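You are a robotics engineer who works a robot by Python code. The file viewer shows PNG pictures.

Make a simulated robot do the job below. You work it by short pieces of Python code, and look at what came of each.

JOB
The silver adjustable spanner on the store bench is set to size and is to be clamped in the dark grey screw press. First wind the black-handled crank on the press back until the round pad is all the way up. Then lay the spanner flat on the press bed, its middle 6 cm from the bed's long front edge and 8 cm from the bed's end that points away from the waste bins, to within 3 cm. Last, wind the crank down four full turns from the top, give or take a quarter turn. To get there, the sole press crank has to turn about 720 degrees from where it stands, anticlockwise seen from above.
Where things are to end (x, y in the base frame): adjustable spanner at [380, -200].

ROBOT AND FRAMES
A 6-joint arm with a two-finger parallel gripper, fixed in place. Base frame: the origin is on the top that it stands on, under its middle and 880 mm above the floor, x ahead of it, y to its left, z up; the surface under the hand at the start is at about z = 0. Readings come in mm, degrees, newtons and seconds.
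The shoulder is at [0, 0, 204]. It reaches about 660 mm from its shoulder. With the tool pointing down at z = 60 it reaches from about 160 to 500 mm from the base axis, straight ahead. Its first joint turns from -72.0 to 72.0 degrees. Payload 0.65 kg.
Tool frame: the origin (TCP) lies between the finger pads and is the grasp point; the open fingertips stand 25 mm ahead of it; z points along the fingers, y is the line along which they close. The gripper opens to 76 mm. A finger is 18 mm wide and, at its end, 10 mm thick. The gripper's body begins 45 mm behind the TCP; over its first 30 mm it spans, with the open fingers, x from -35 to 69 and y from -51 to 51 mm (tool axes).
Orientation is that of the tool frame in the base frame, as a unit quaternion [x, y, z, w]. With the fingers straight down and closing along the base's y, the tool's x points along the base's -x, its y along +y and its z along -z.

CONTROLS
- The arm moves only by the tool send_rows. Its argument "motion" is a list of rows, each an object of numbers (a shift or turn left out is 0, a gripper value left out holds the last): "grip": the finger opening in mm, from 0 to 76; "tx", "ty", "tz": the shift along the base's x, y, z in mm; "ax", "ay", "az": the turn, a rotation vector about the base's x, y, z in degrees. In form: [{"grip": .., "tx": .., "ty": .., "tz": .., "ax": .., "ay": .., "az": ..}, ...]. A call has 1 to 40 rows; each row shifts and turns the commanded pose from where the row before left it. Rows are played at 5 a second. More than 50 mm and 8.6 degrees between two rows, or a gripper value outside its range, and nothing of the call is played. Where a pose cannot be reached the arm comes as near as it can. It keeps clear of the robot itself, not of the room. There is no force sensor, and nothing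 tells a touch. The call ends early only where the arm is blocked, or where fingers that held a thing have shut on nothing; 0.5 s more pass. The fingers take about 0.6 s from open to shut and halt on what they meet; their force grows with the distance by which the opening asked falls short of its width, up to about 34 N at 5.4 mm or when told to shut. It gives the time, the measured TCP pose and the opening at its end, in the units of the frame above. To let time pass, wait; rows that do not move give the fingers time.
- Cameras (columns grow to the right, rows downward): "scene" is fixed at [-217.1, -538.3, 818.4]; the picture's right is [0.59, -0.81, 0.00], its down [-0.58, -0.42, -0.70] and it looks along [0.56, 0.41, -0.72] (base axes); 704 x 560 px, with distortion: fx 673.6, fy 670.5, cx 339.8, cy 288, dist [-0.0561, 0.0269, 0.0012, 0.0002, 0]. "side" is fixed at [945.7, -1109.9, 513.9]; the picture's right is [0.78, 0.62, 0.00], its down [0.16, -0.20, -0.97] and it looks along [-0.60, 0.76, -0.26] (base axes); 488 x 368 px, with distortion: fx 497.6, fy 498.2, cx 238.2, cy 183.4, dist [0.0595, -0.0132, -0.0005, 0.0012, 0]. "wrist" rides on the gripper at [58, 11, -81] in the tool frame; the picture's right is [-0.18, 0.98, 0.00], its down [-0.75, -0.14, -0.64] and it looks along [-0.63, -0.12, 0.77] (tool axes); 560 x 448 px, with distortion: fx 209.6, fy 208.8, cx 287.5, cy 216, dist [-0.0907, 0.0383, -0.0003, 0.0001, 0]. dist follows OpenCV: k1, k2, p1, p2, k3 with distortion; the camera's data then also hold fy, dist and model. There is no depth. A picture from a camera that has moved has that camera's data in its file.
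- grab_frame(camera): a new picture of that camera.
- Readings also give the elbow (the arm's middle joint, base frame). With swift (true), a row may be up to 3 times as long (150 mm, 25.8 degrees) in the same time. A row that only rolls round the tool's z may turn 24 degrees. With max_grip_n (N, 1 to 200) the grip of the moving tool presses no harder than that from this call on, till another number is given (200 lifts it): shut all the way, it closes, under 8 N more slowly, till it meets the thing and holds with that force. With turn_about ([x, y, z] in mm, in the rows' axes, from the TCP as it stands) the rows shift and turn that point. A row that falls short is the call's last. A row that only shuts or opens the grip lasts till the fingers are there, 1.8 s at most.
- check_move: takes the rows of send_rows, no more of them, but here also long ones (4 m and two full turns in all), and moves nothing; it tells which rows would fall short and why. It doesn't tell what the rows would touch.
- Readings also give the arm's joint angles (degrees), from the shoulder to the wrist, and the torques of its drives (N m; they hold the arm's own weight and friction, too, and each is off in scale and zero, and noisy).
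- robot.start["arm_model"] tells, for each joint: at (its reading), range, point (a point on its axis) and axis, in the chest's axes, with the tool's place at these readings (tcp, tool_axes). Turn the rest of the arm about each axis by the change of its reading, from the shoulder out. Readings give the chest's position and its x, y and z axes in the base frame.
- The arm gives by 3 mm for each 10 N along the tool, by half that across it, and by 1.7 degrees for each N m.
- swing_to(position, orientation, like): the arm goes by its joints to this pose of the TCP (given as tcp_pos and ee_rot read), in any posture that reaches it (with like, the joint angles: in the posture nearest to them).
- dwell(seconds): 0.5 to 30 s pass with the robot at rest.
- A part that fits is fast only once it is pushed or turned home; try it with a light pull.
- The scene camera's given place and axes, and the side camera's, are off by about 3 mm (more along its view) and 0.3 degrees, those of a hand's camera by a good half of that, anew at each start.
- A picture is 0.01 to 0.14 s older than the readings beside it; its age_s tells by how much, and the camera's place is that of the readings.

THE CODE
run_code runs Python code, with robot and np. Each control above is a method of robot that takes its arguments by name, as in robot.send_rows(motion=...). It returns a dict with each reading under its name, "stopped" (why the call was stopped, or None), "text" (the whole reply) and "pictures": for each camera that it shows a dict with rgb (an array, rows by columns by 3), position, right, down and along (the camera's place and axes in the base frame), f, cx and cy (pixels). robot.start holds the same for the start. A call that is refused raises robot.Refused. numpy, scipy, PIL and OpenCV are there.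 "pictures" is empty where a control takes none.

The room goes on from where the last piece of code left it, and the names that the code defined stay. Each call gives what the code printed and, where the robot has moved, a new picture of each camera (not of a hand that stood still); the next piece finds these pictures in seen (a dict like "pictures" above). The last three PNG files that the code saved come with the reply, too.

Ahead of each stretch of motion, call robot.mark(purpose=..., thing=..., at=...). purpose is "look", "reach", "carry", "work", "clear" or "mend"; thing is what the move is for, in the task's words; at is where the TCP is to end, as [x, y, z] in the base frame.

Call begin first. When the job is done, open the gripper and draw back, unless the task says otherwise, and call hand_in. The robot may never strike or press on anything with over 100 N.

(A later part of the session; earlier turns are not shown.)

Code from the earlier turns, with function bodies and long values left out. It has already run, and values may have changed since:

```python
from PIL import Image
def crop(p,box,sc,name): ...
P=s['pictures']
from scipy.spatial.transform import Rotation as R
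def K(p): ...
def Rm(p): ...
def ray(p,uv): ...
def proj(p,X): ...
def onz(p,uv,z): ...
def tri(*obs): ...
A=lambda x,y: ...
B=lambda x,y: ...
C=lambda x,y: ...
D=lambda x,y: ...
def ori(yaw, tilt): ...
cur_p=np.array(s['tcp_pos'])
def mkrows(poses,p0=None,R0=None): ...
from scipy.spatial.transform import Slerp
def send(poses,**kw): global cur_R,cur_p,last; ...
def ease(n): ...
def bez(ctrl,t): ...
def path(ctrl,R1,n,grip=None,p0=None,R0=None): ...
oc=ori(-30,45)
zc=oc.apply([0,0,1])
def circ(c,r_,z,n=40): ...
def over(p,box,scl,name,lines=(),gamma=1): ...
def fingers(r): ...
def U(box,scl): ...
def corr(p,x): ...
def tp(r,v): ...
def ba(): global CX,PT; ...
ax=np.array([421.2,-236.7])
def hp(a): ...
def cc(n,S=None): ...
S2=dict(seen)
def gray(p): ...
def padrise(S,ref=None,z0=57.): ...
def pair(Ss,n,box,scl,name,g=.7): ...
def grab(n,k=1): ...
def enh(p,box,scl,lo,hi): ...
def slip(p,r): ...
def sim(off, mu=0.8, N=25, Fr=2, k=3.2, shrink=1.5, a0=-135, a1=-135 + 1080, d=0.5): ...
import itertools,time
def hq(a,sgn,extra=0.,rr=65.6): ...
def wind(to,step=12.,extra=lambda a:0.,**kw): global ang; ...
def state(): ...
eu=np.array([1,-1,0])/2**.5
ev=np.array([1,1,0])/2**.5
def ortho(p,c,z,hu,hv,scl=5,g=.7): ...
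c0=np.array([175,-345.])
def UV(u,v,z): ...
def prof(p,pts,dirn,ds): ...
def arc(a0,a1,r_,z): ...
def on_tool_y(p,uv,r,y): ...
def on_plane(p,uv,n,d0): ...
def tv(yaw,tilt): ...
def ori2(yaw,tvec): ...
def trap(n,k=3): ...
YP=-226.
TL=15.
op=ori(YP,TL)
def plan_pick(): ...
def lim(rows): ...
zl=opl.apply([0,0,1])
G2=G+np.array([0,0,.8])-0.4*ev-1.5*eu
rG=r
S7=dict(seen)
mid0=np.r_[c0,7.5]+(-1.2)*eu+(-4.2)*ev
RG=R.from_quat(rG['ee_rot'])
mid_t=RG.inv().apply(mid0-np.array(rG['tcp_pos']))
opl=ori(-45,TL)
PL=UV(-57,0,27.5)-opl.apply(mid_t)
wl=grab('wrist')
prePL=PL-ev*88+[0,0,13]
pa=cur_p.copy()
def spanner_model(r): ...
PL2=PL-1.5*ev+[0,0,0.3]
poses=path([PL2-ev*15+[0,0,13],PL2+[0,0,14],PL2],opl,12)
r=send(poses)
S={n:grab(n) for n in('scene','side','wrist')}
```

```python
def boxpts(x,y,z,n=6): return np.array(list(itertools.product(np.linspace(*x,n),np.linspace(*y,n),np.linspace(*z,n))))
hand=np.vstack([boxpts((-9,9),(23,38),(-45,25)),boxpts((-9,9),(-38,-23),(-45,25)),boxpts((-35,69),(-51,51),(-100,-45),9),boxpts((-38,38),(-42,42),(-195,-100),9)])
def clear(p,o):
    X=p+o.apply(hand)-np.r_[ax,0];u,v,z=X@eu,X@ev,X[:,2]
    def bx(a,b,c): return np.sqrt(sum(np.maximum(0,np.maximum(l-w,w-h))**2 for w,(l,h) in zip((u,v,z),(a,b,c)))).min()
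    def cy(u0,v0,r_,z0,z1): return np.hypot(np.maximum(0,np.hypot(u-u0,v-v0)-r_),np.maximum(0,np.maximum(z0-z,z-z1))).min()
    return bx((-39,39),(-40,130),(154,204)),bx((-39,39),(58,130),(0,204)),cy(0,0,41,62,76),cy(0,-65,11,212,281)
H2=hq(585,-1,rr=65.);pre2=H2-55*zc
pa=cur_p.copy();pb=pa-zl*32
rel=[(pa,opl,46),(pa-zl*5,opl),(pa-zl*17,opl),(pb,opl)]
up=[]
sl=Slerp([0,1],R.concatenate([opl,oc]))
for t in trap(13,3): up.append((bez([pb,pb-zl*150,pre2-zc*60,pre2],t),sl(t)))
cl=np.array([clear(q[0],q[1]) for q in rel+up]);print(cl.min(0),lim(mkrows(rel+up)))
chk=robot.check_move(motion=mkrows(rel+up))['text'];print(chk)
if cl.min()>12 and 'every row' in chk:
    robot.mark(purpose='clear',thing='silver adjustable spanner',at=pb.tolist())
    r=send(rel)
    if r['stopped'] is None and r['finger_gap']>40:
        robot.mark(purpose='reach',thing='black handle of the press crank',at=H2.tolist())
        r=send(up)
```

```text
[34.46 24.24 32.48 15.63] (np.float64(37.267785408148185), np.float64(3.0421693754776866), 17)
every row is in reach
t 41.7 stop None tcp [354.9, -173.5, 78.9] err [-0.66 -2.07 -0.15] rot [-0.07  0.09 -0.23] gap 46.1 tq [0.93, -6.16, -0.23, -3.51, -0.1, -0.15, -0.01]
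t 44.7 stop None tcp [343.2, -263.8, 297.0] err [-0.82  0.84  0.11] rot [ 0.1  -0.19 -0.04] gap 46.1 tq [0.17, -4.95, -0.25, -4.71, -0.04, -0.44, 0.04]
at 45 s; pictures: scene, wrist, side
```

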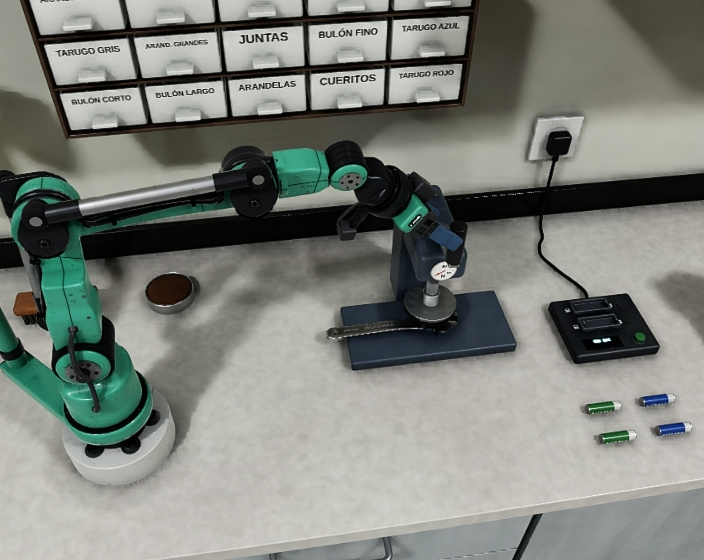

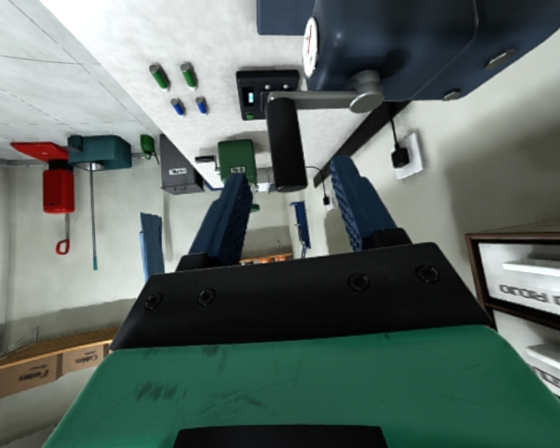

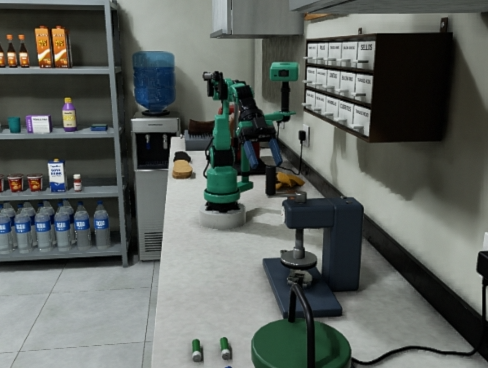

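```python
S8=dict(seen)
Image.fromarray(ortho(cc('scene'),(np.r_[ax,0]-40*eu)[:2],33,140,70,4,.6)).save('a.png')
robot.mark(purpose='reach',thing='black handle of the press crank',at=H2.tolist())
r=send(path([H2],oc,5)+[(H2,oc,0)],max_grip_n=15)
ang=585.;state()
if r['stopped'] is None and 20<r['finger_gap']<24:
    robot.mark(purpose='work',thing='press crank, wound down four turns',at=hq(-855,-1).tolist())
    r=wind(200,12);state()
```

```text
t 47.7 stop None tcp [377.9, -284.7, 257.2] err [ 0.2  -0.61 -0.8 ] rot [-0.07 -0.04 -0.14] gap 22.0 tq [0.28, -6.35, -0.21, -4.96, -0.02, -0.39, 0.07]
cmd 585.0 shift -1.25 crank 586.9 rad 64.9 pad [(15.7, 0.97), (15.8, 0.94)]
t 54.9 stop None tcp [358.7, -260.7, 256.8] err [ 0.8  -2.52 -1.2 ] rot [-0.13 -0.18 -0.4 ] gap 22.0 tq [-0.97, -6.38, -0.26, -4.83, 0.49, 0.26, -0.14]
cmd 200 shift 5.0 crank 204.5 rad 63.9 pad [(7.2, 0.99), (7.3, 0.95)]
at 55 s; pictures: scene, wrist, side, a.png
```

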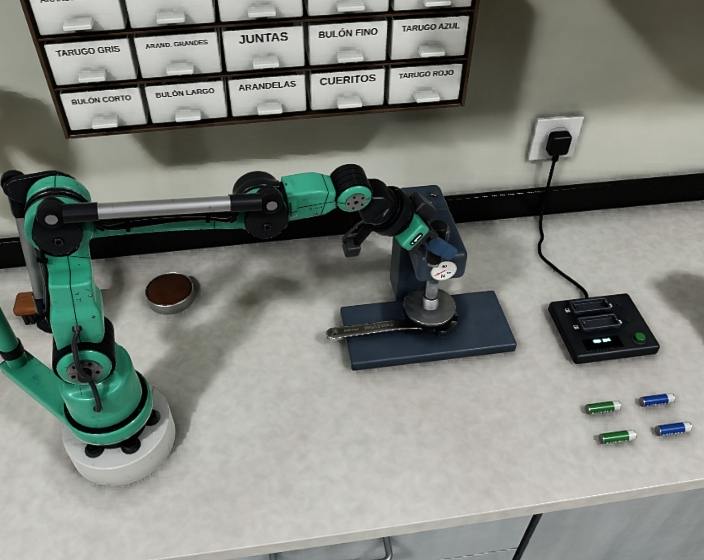

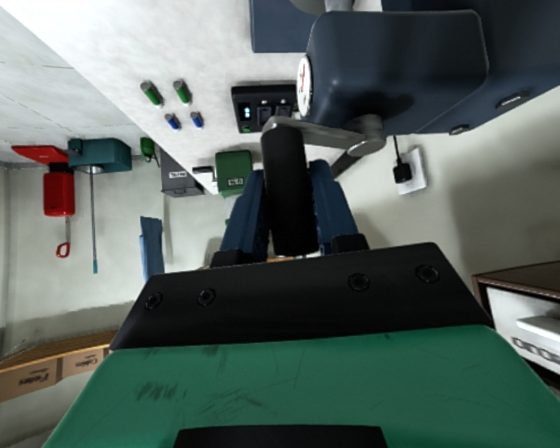

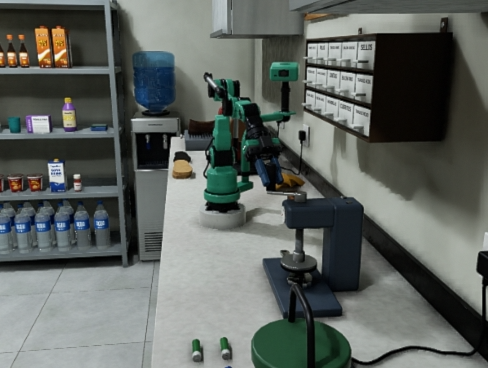

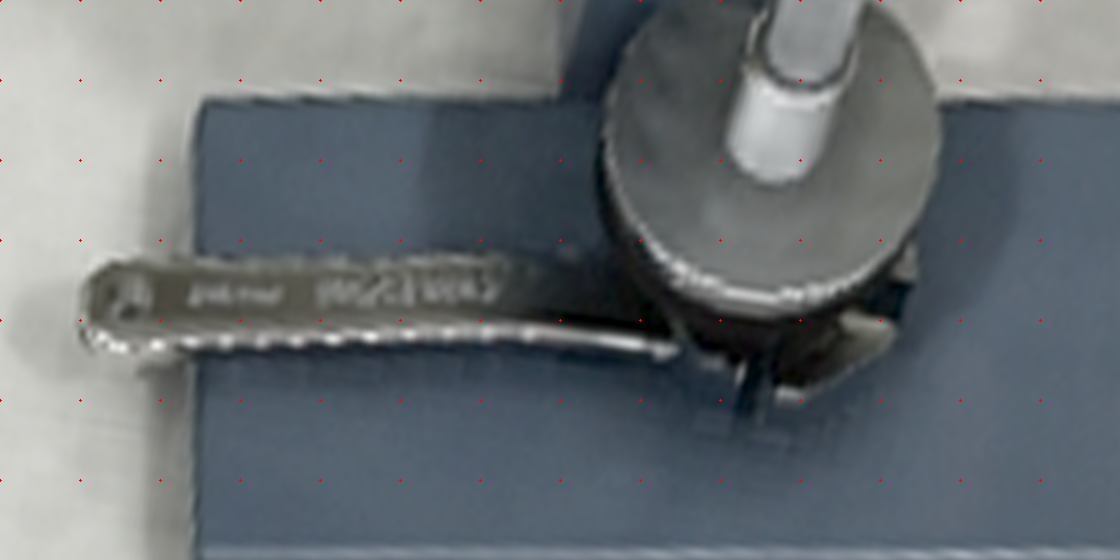

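```python
r=wind(-260,12)
if r['stopped'] is None and np.linalg.norm(np.array(r['tcp_pos'])-cur_p)<6 and 20<r['finger_gap']<25:
    r=wind(-720,12)
S9,_,_=state()
over(grab('scene',4),(420,248,466,294),16,'a.png',[],1)
over(S9['side'],(268,228,332,300),12,'b.png',[],.6)
```

```text
t 63.3 stop None tcp [401.4, -167.1, 257.4] err [ 0.54 -0.17 -0.6 ] rot [ 0.07 -0.01 -0.48] gap 22.0 tq [-1.42, -4.68, -0.24, -5.44, 0.2, -1.03, -0.23]
t 71.8 stop None tcp [490.7, -236.5, 257.3] err [-0.86  2.95 -0.7 ] rot [ 0.06  0.04 -0.11] gap 21.5 tq [1.21, -7.19, -0.19, -5.16, -0.32, -1.52, -0.03]
cmd -720 shift -5.25 crank -717.5 rad 65.0 pad [(-12.3, 0.95), (-11.8, 0.97)]
at 72 s; pictures: scene, wrist, side, a.png, b.png
```

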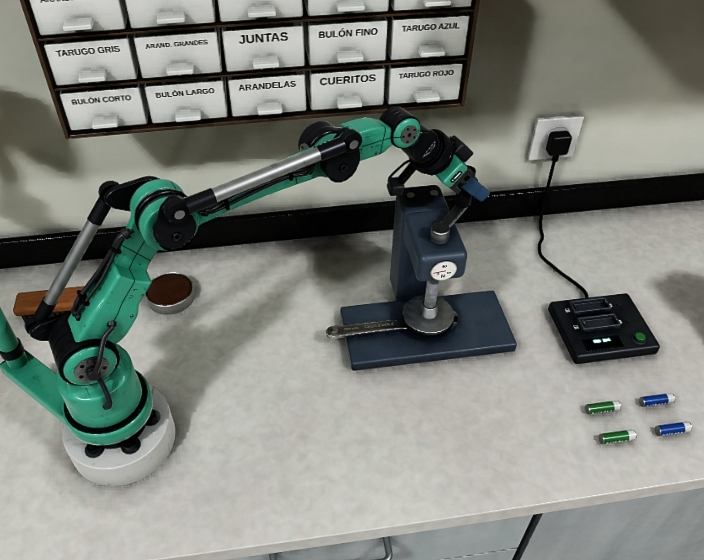

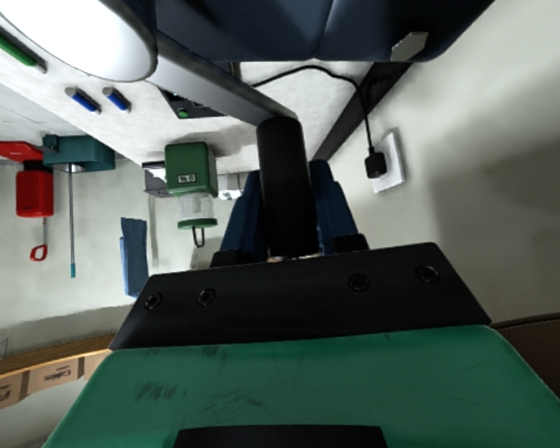

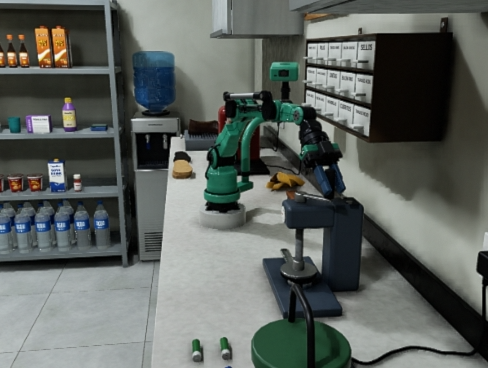

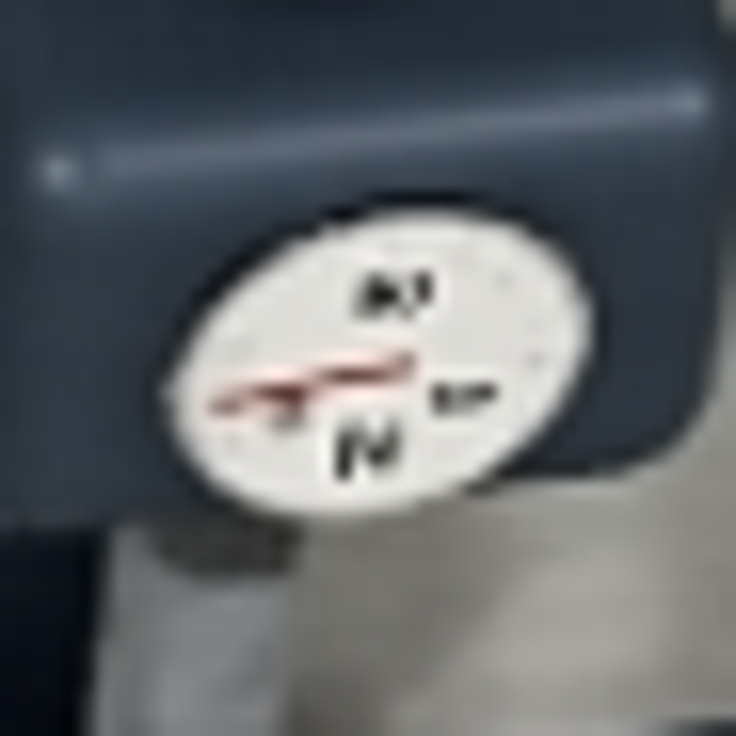

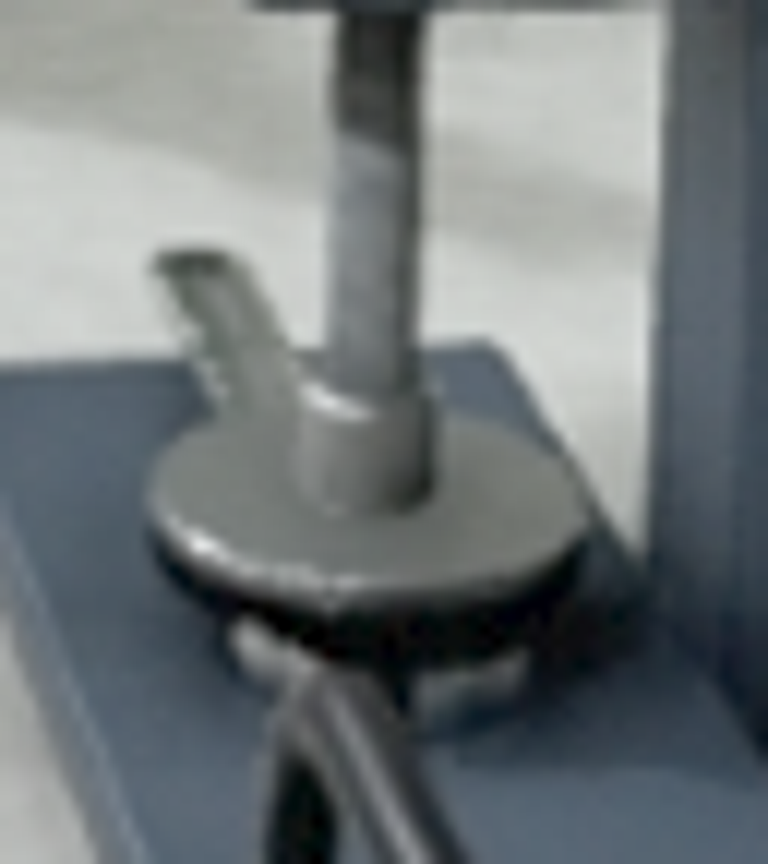

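```python
r=wind(-858,10)
S10,s_,a_=state();print('turns from top',(585.5-a_)/360)
over(grab('scene',4),(420,235,476,294),14,'a.png',[],1)
pair([S2,S10],'wrist',(220,0,440,270),3,'b.png',.7)
```

```text
t 75.2 stop None tcp [374.5, -283.4, 256.3] err [ 0.07 -1.66 -1.7 ] rot [-0.17 -0.17 -0.3 ] gap 21.5 tq [-2.32, -7.5, -0.27, -4.74, 0.58, 0.55, -0.11]
cmd -858 shift 3.75 crank -851.8 rad 65.2 pad [(-12.3, 0.95), (-11.7, 0.98)]
turns from top 3.9925388525512764
at 75 s; pictures: scene, wrist, side, a.png, b.png
```

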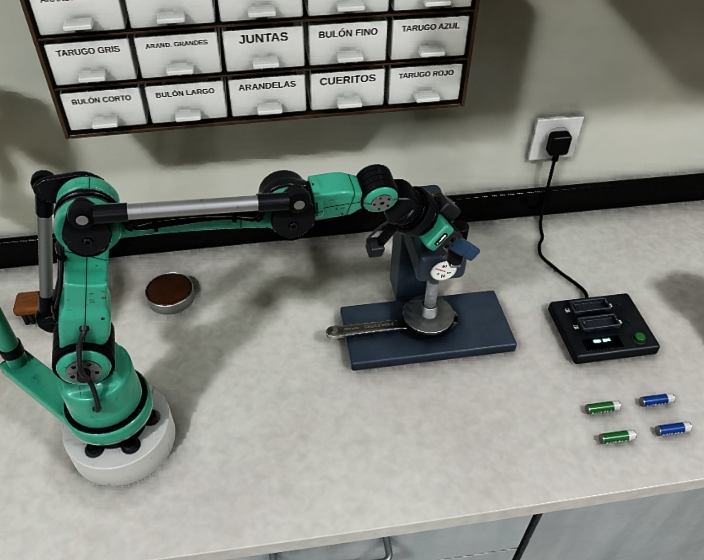

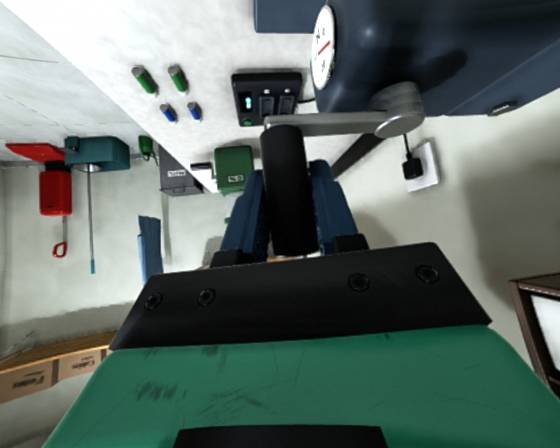

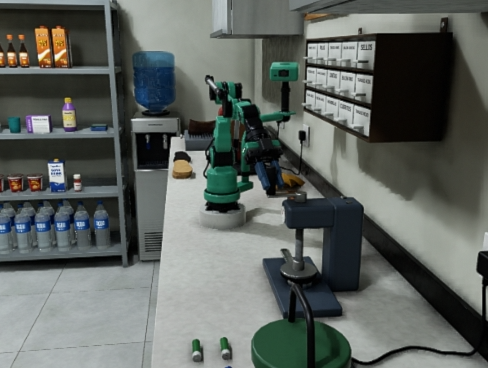

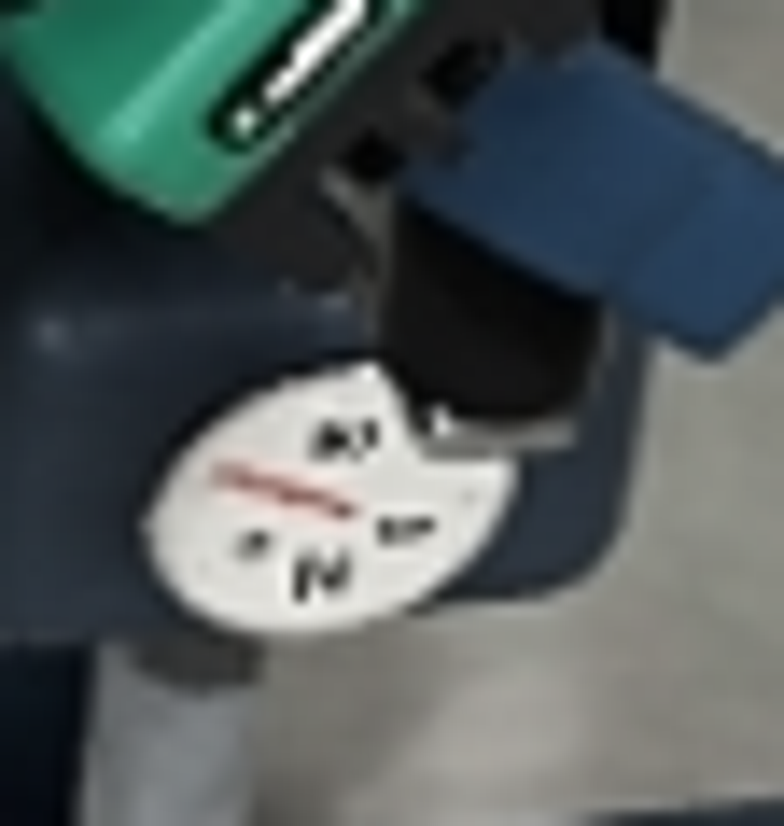

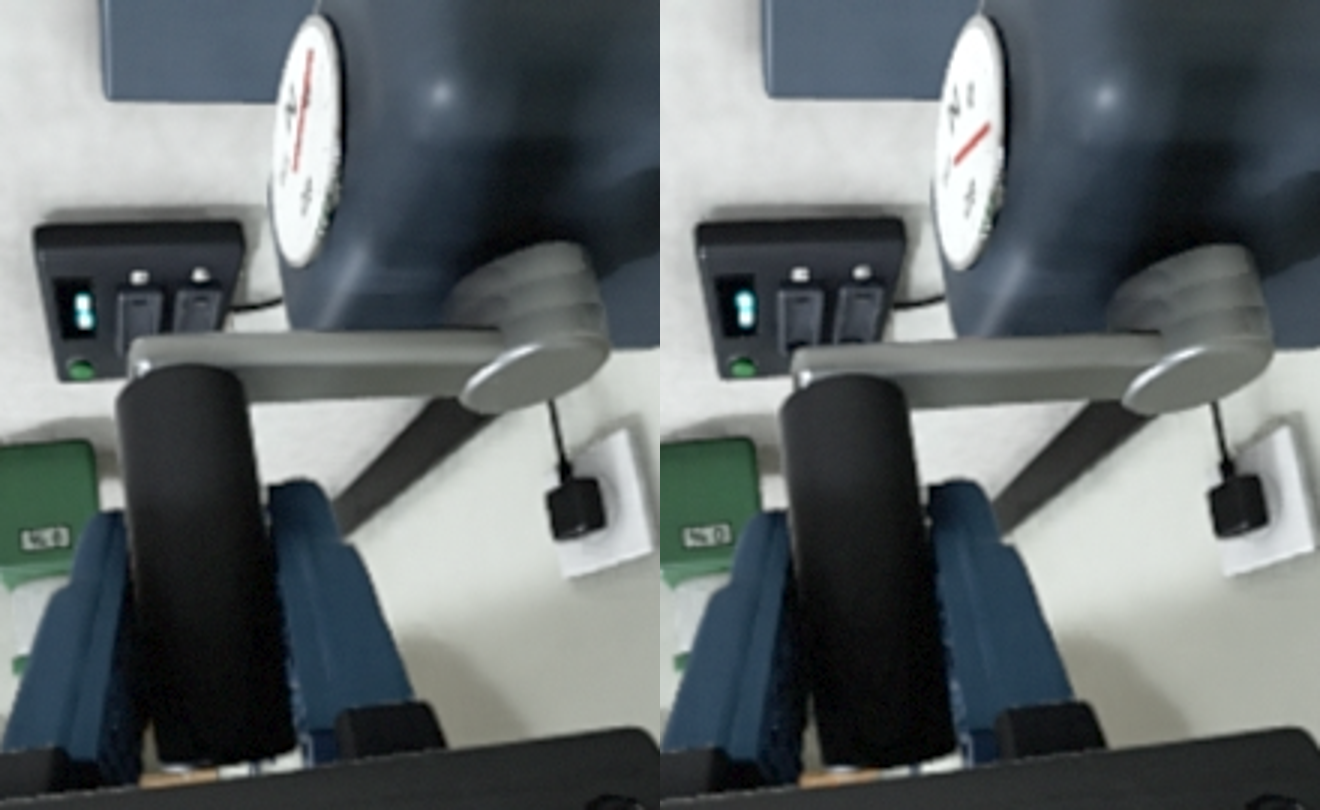

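```python
pa=cur_p.copy();pe=pa-zc*135
robot.mark(purpose='clear',thing='black handle of the press crank',at=pe.tolist())
r=send([(pa,oc,50)]+path([pe],oc,8,grip=76))
E1={n:grab(n,3) for n in('scene','side','wrist')}
time.sleep(2)
E2={n:grab(n,3) for n in('scene','side','wrist')}
print(padrise(E2))
pair([P,E1,E2],'scene',(400,210,480,345),6,'a.png',.8)
Image.fromarray(ortho(cc('scene',E2),(np.r_[ax,0]-40*eu)[:2],33,140,80,4,.6)).save('b.png')
print(UV(-55.4,-1,0))
```

```text
t 78.0 stop None tcp [291.2, -233.3, 352.2] err [-0.56  0.71 -1.26] rot [ 0.06  0.04 -0.11] gap 75.3 tq [0.68, -3.46, -0.29, -4.37, 0.08, -0.4, -0.01]
[('side', np.float64(-12.3), np.float64(0.95)), ('scene', np.float64(-11.7), np.float64(0.97))]
[ 381.32 -198.23    0.  ]
at 78 s; pictures: scene, wrist, side, a.png, b.png
```

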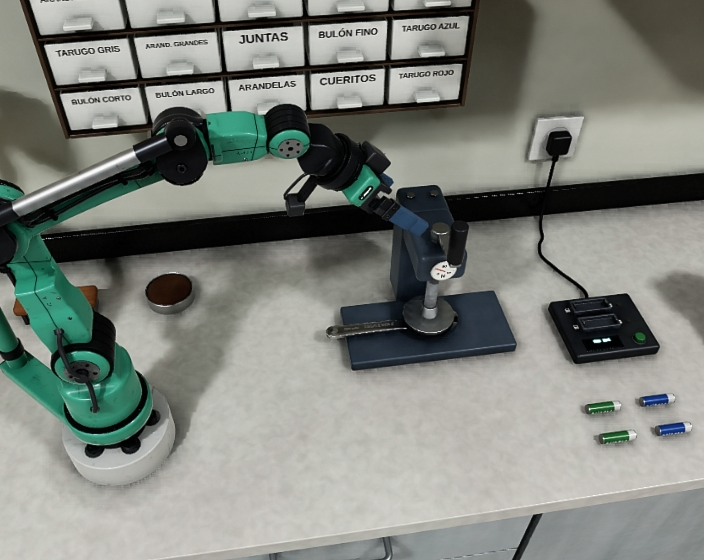

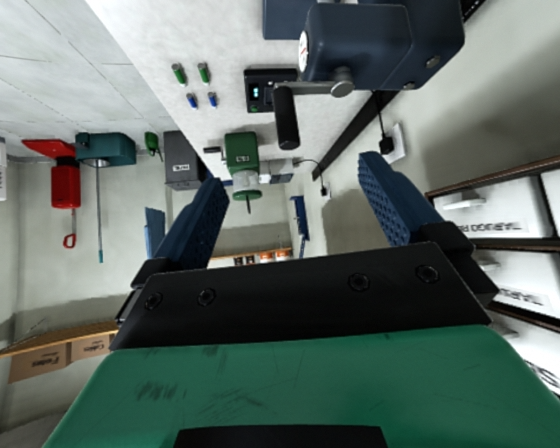

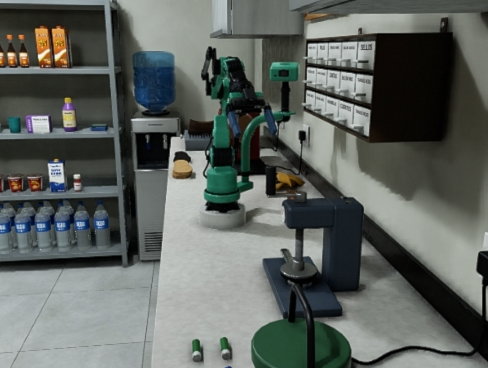

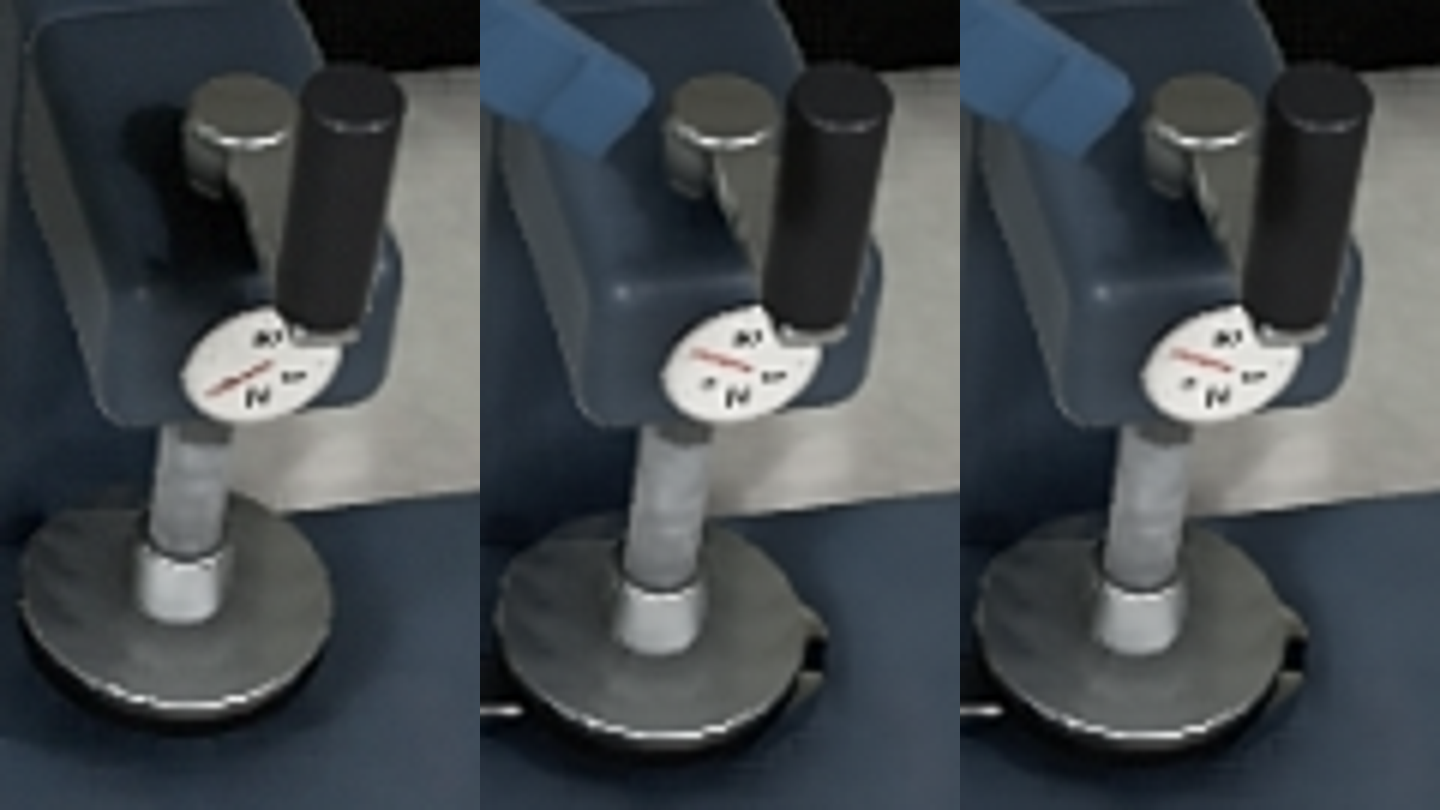

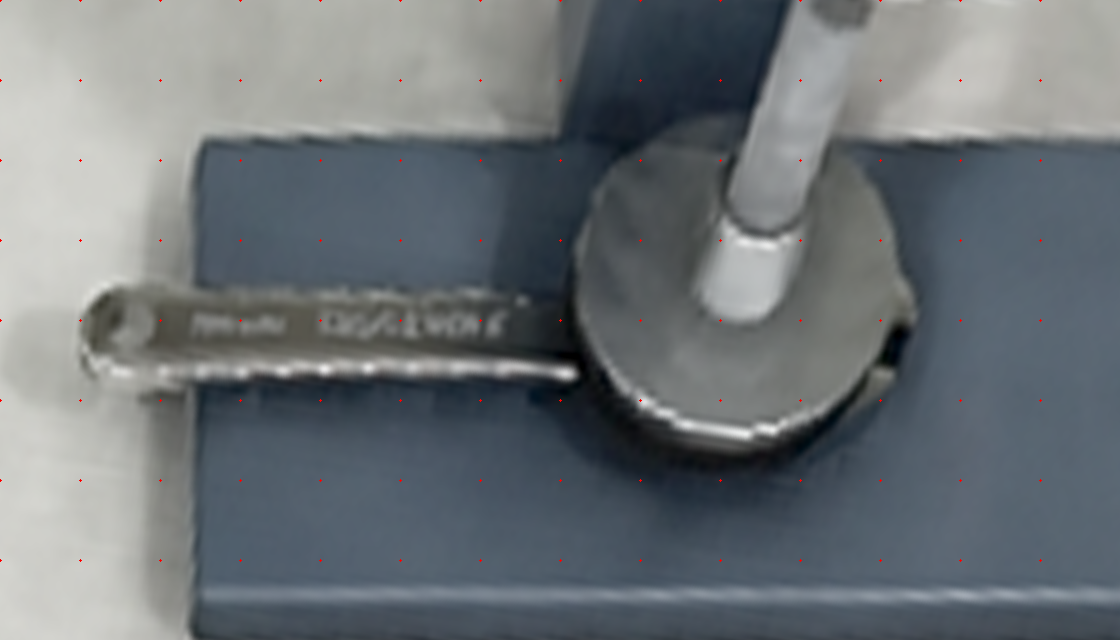

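Request:
hand_in()

```text
Handed in.
```

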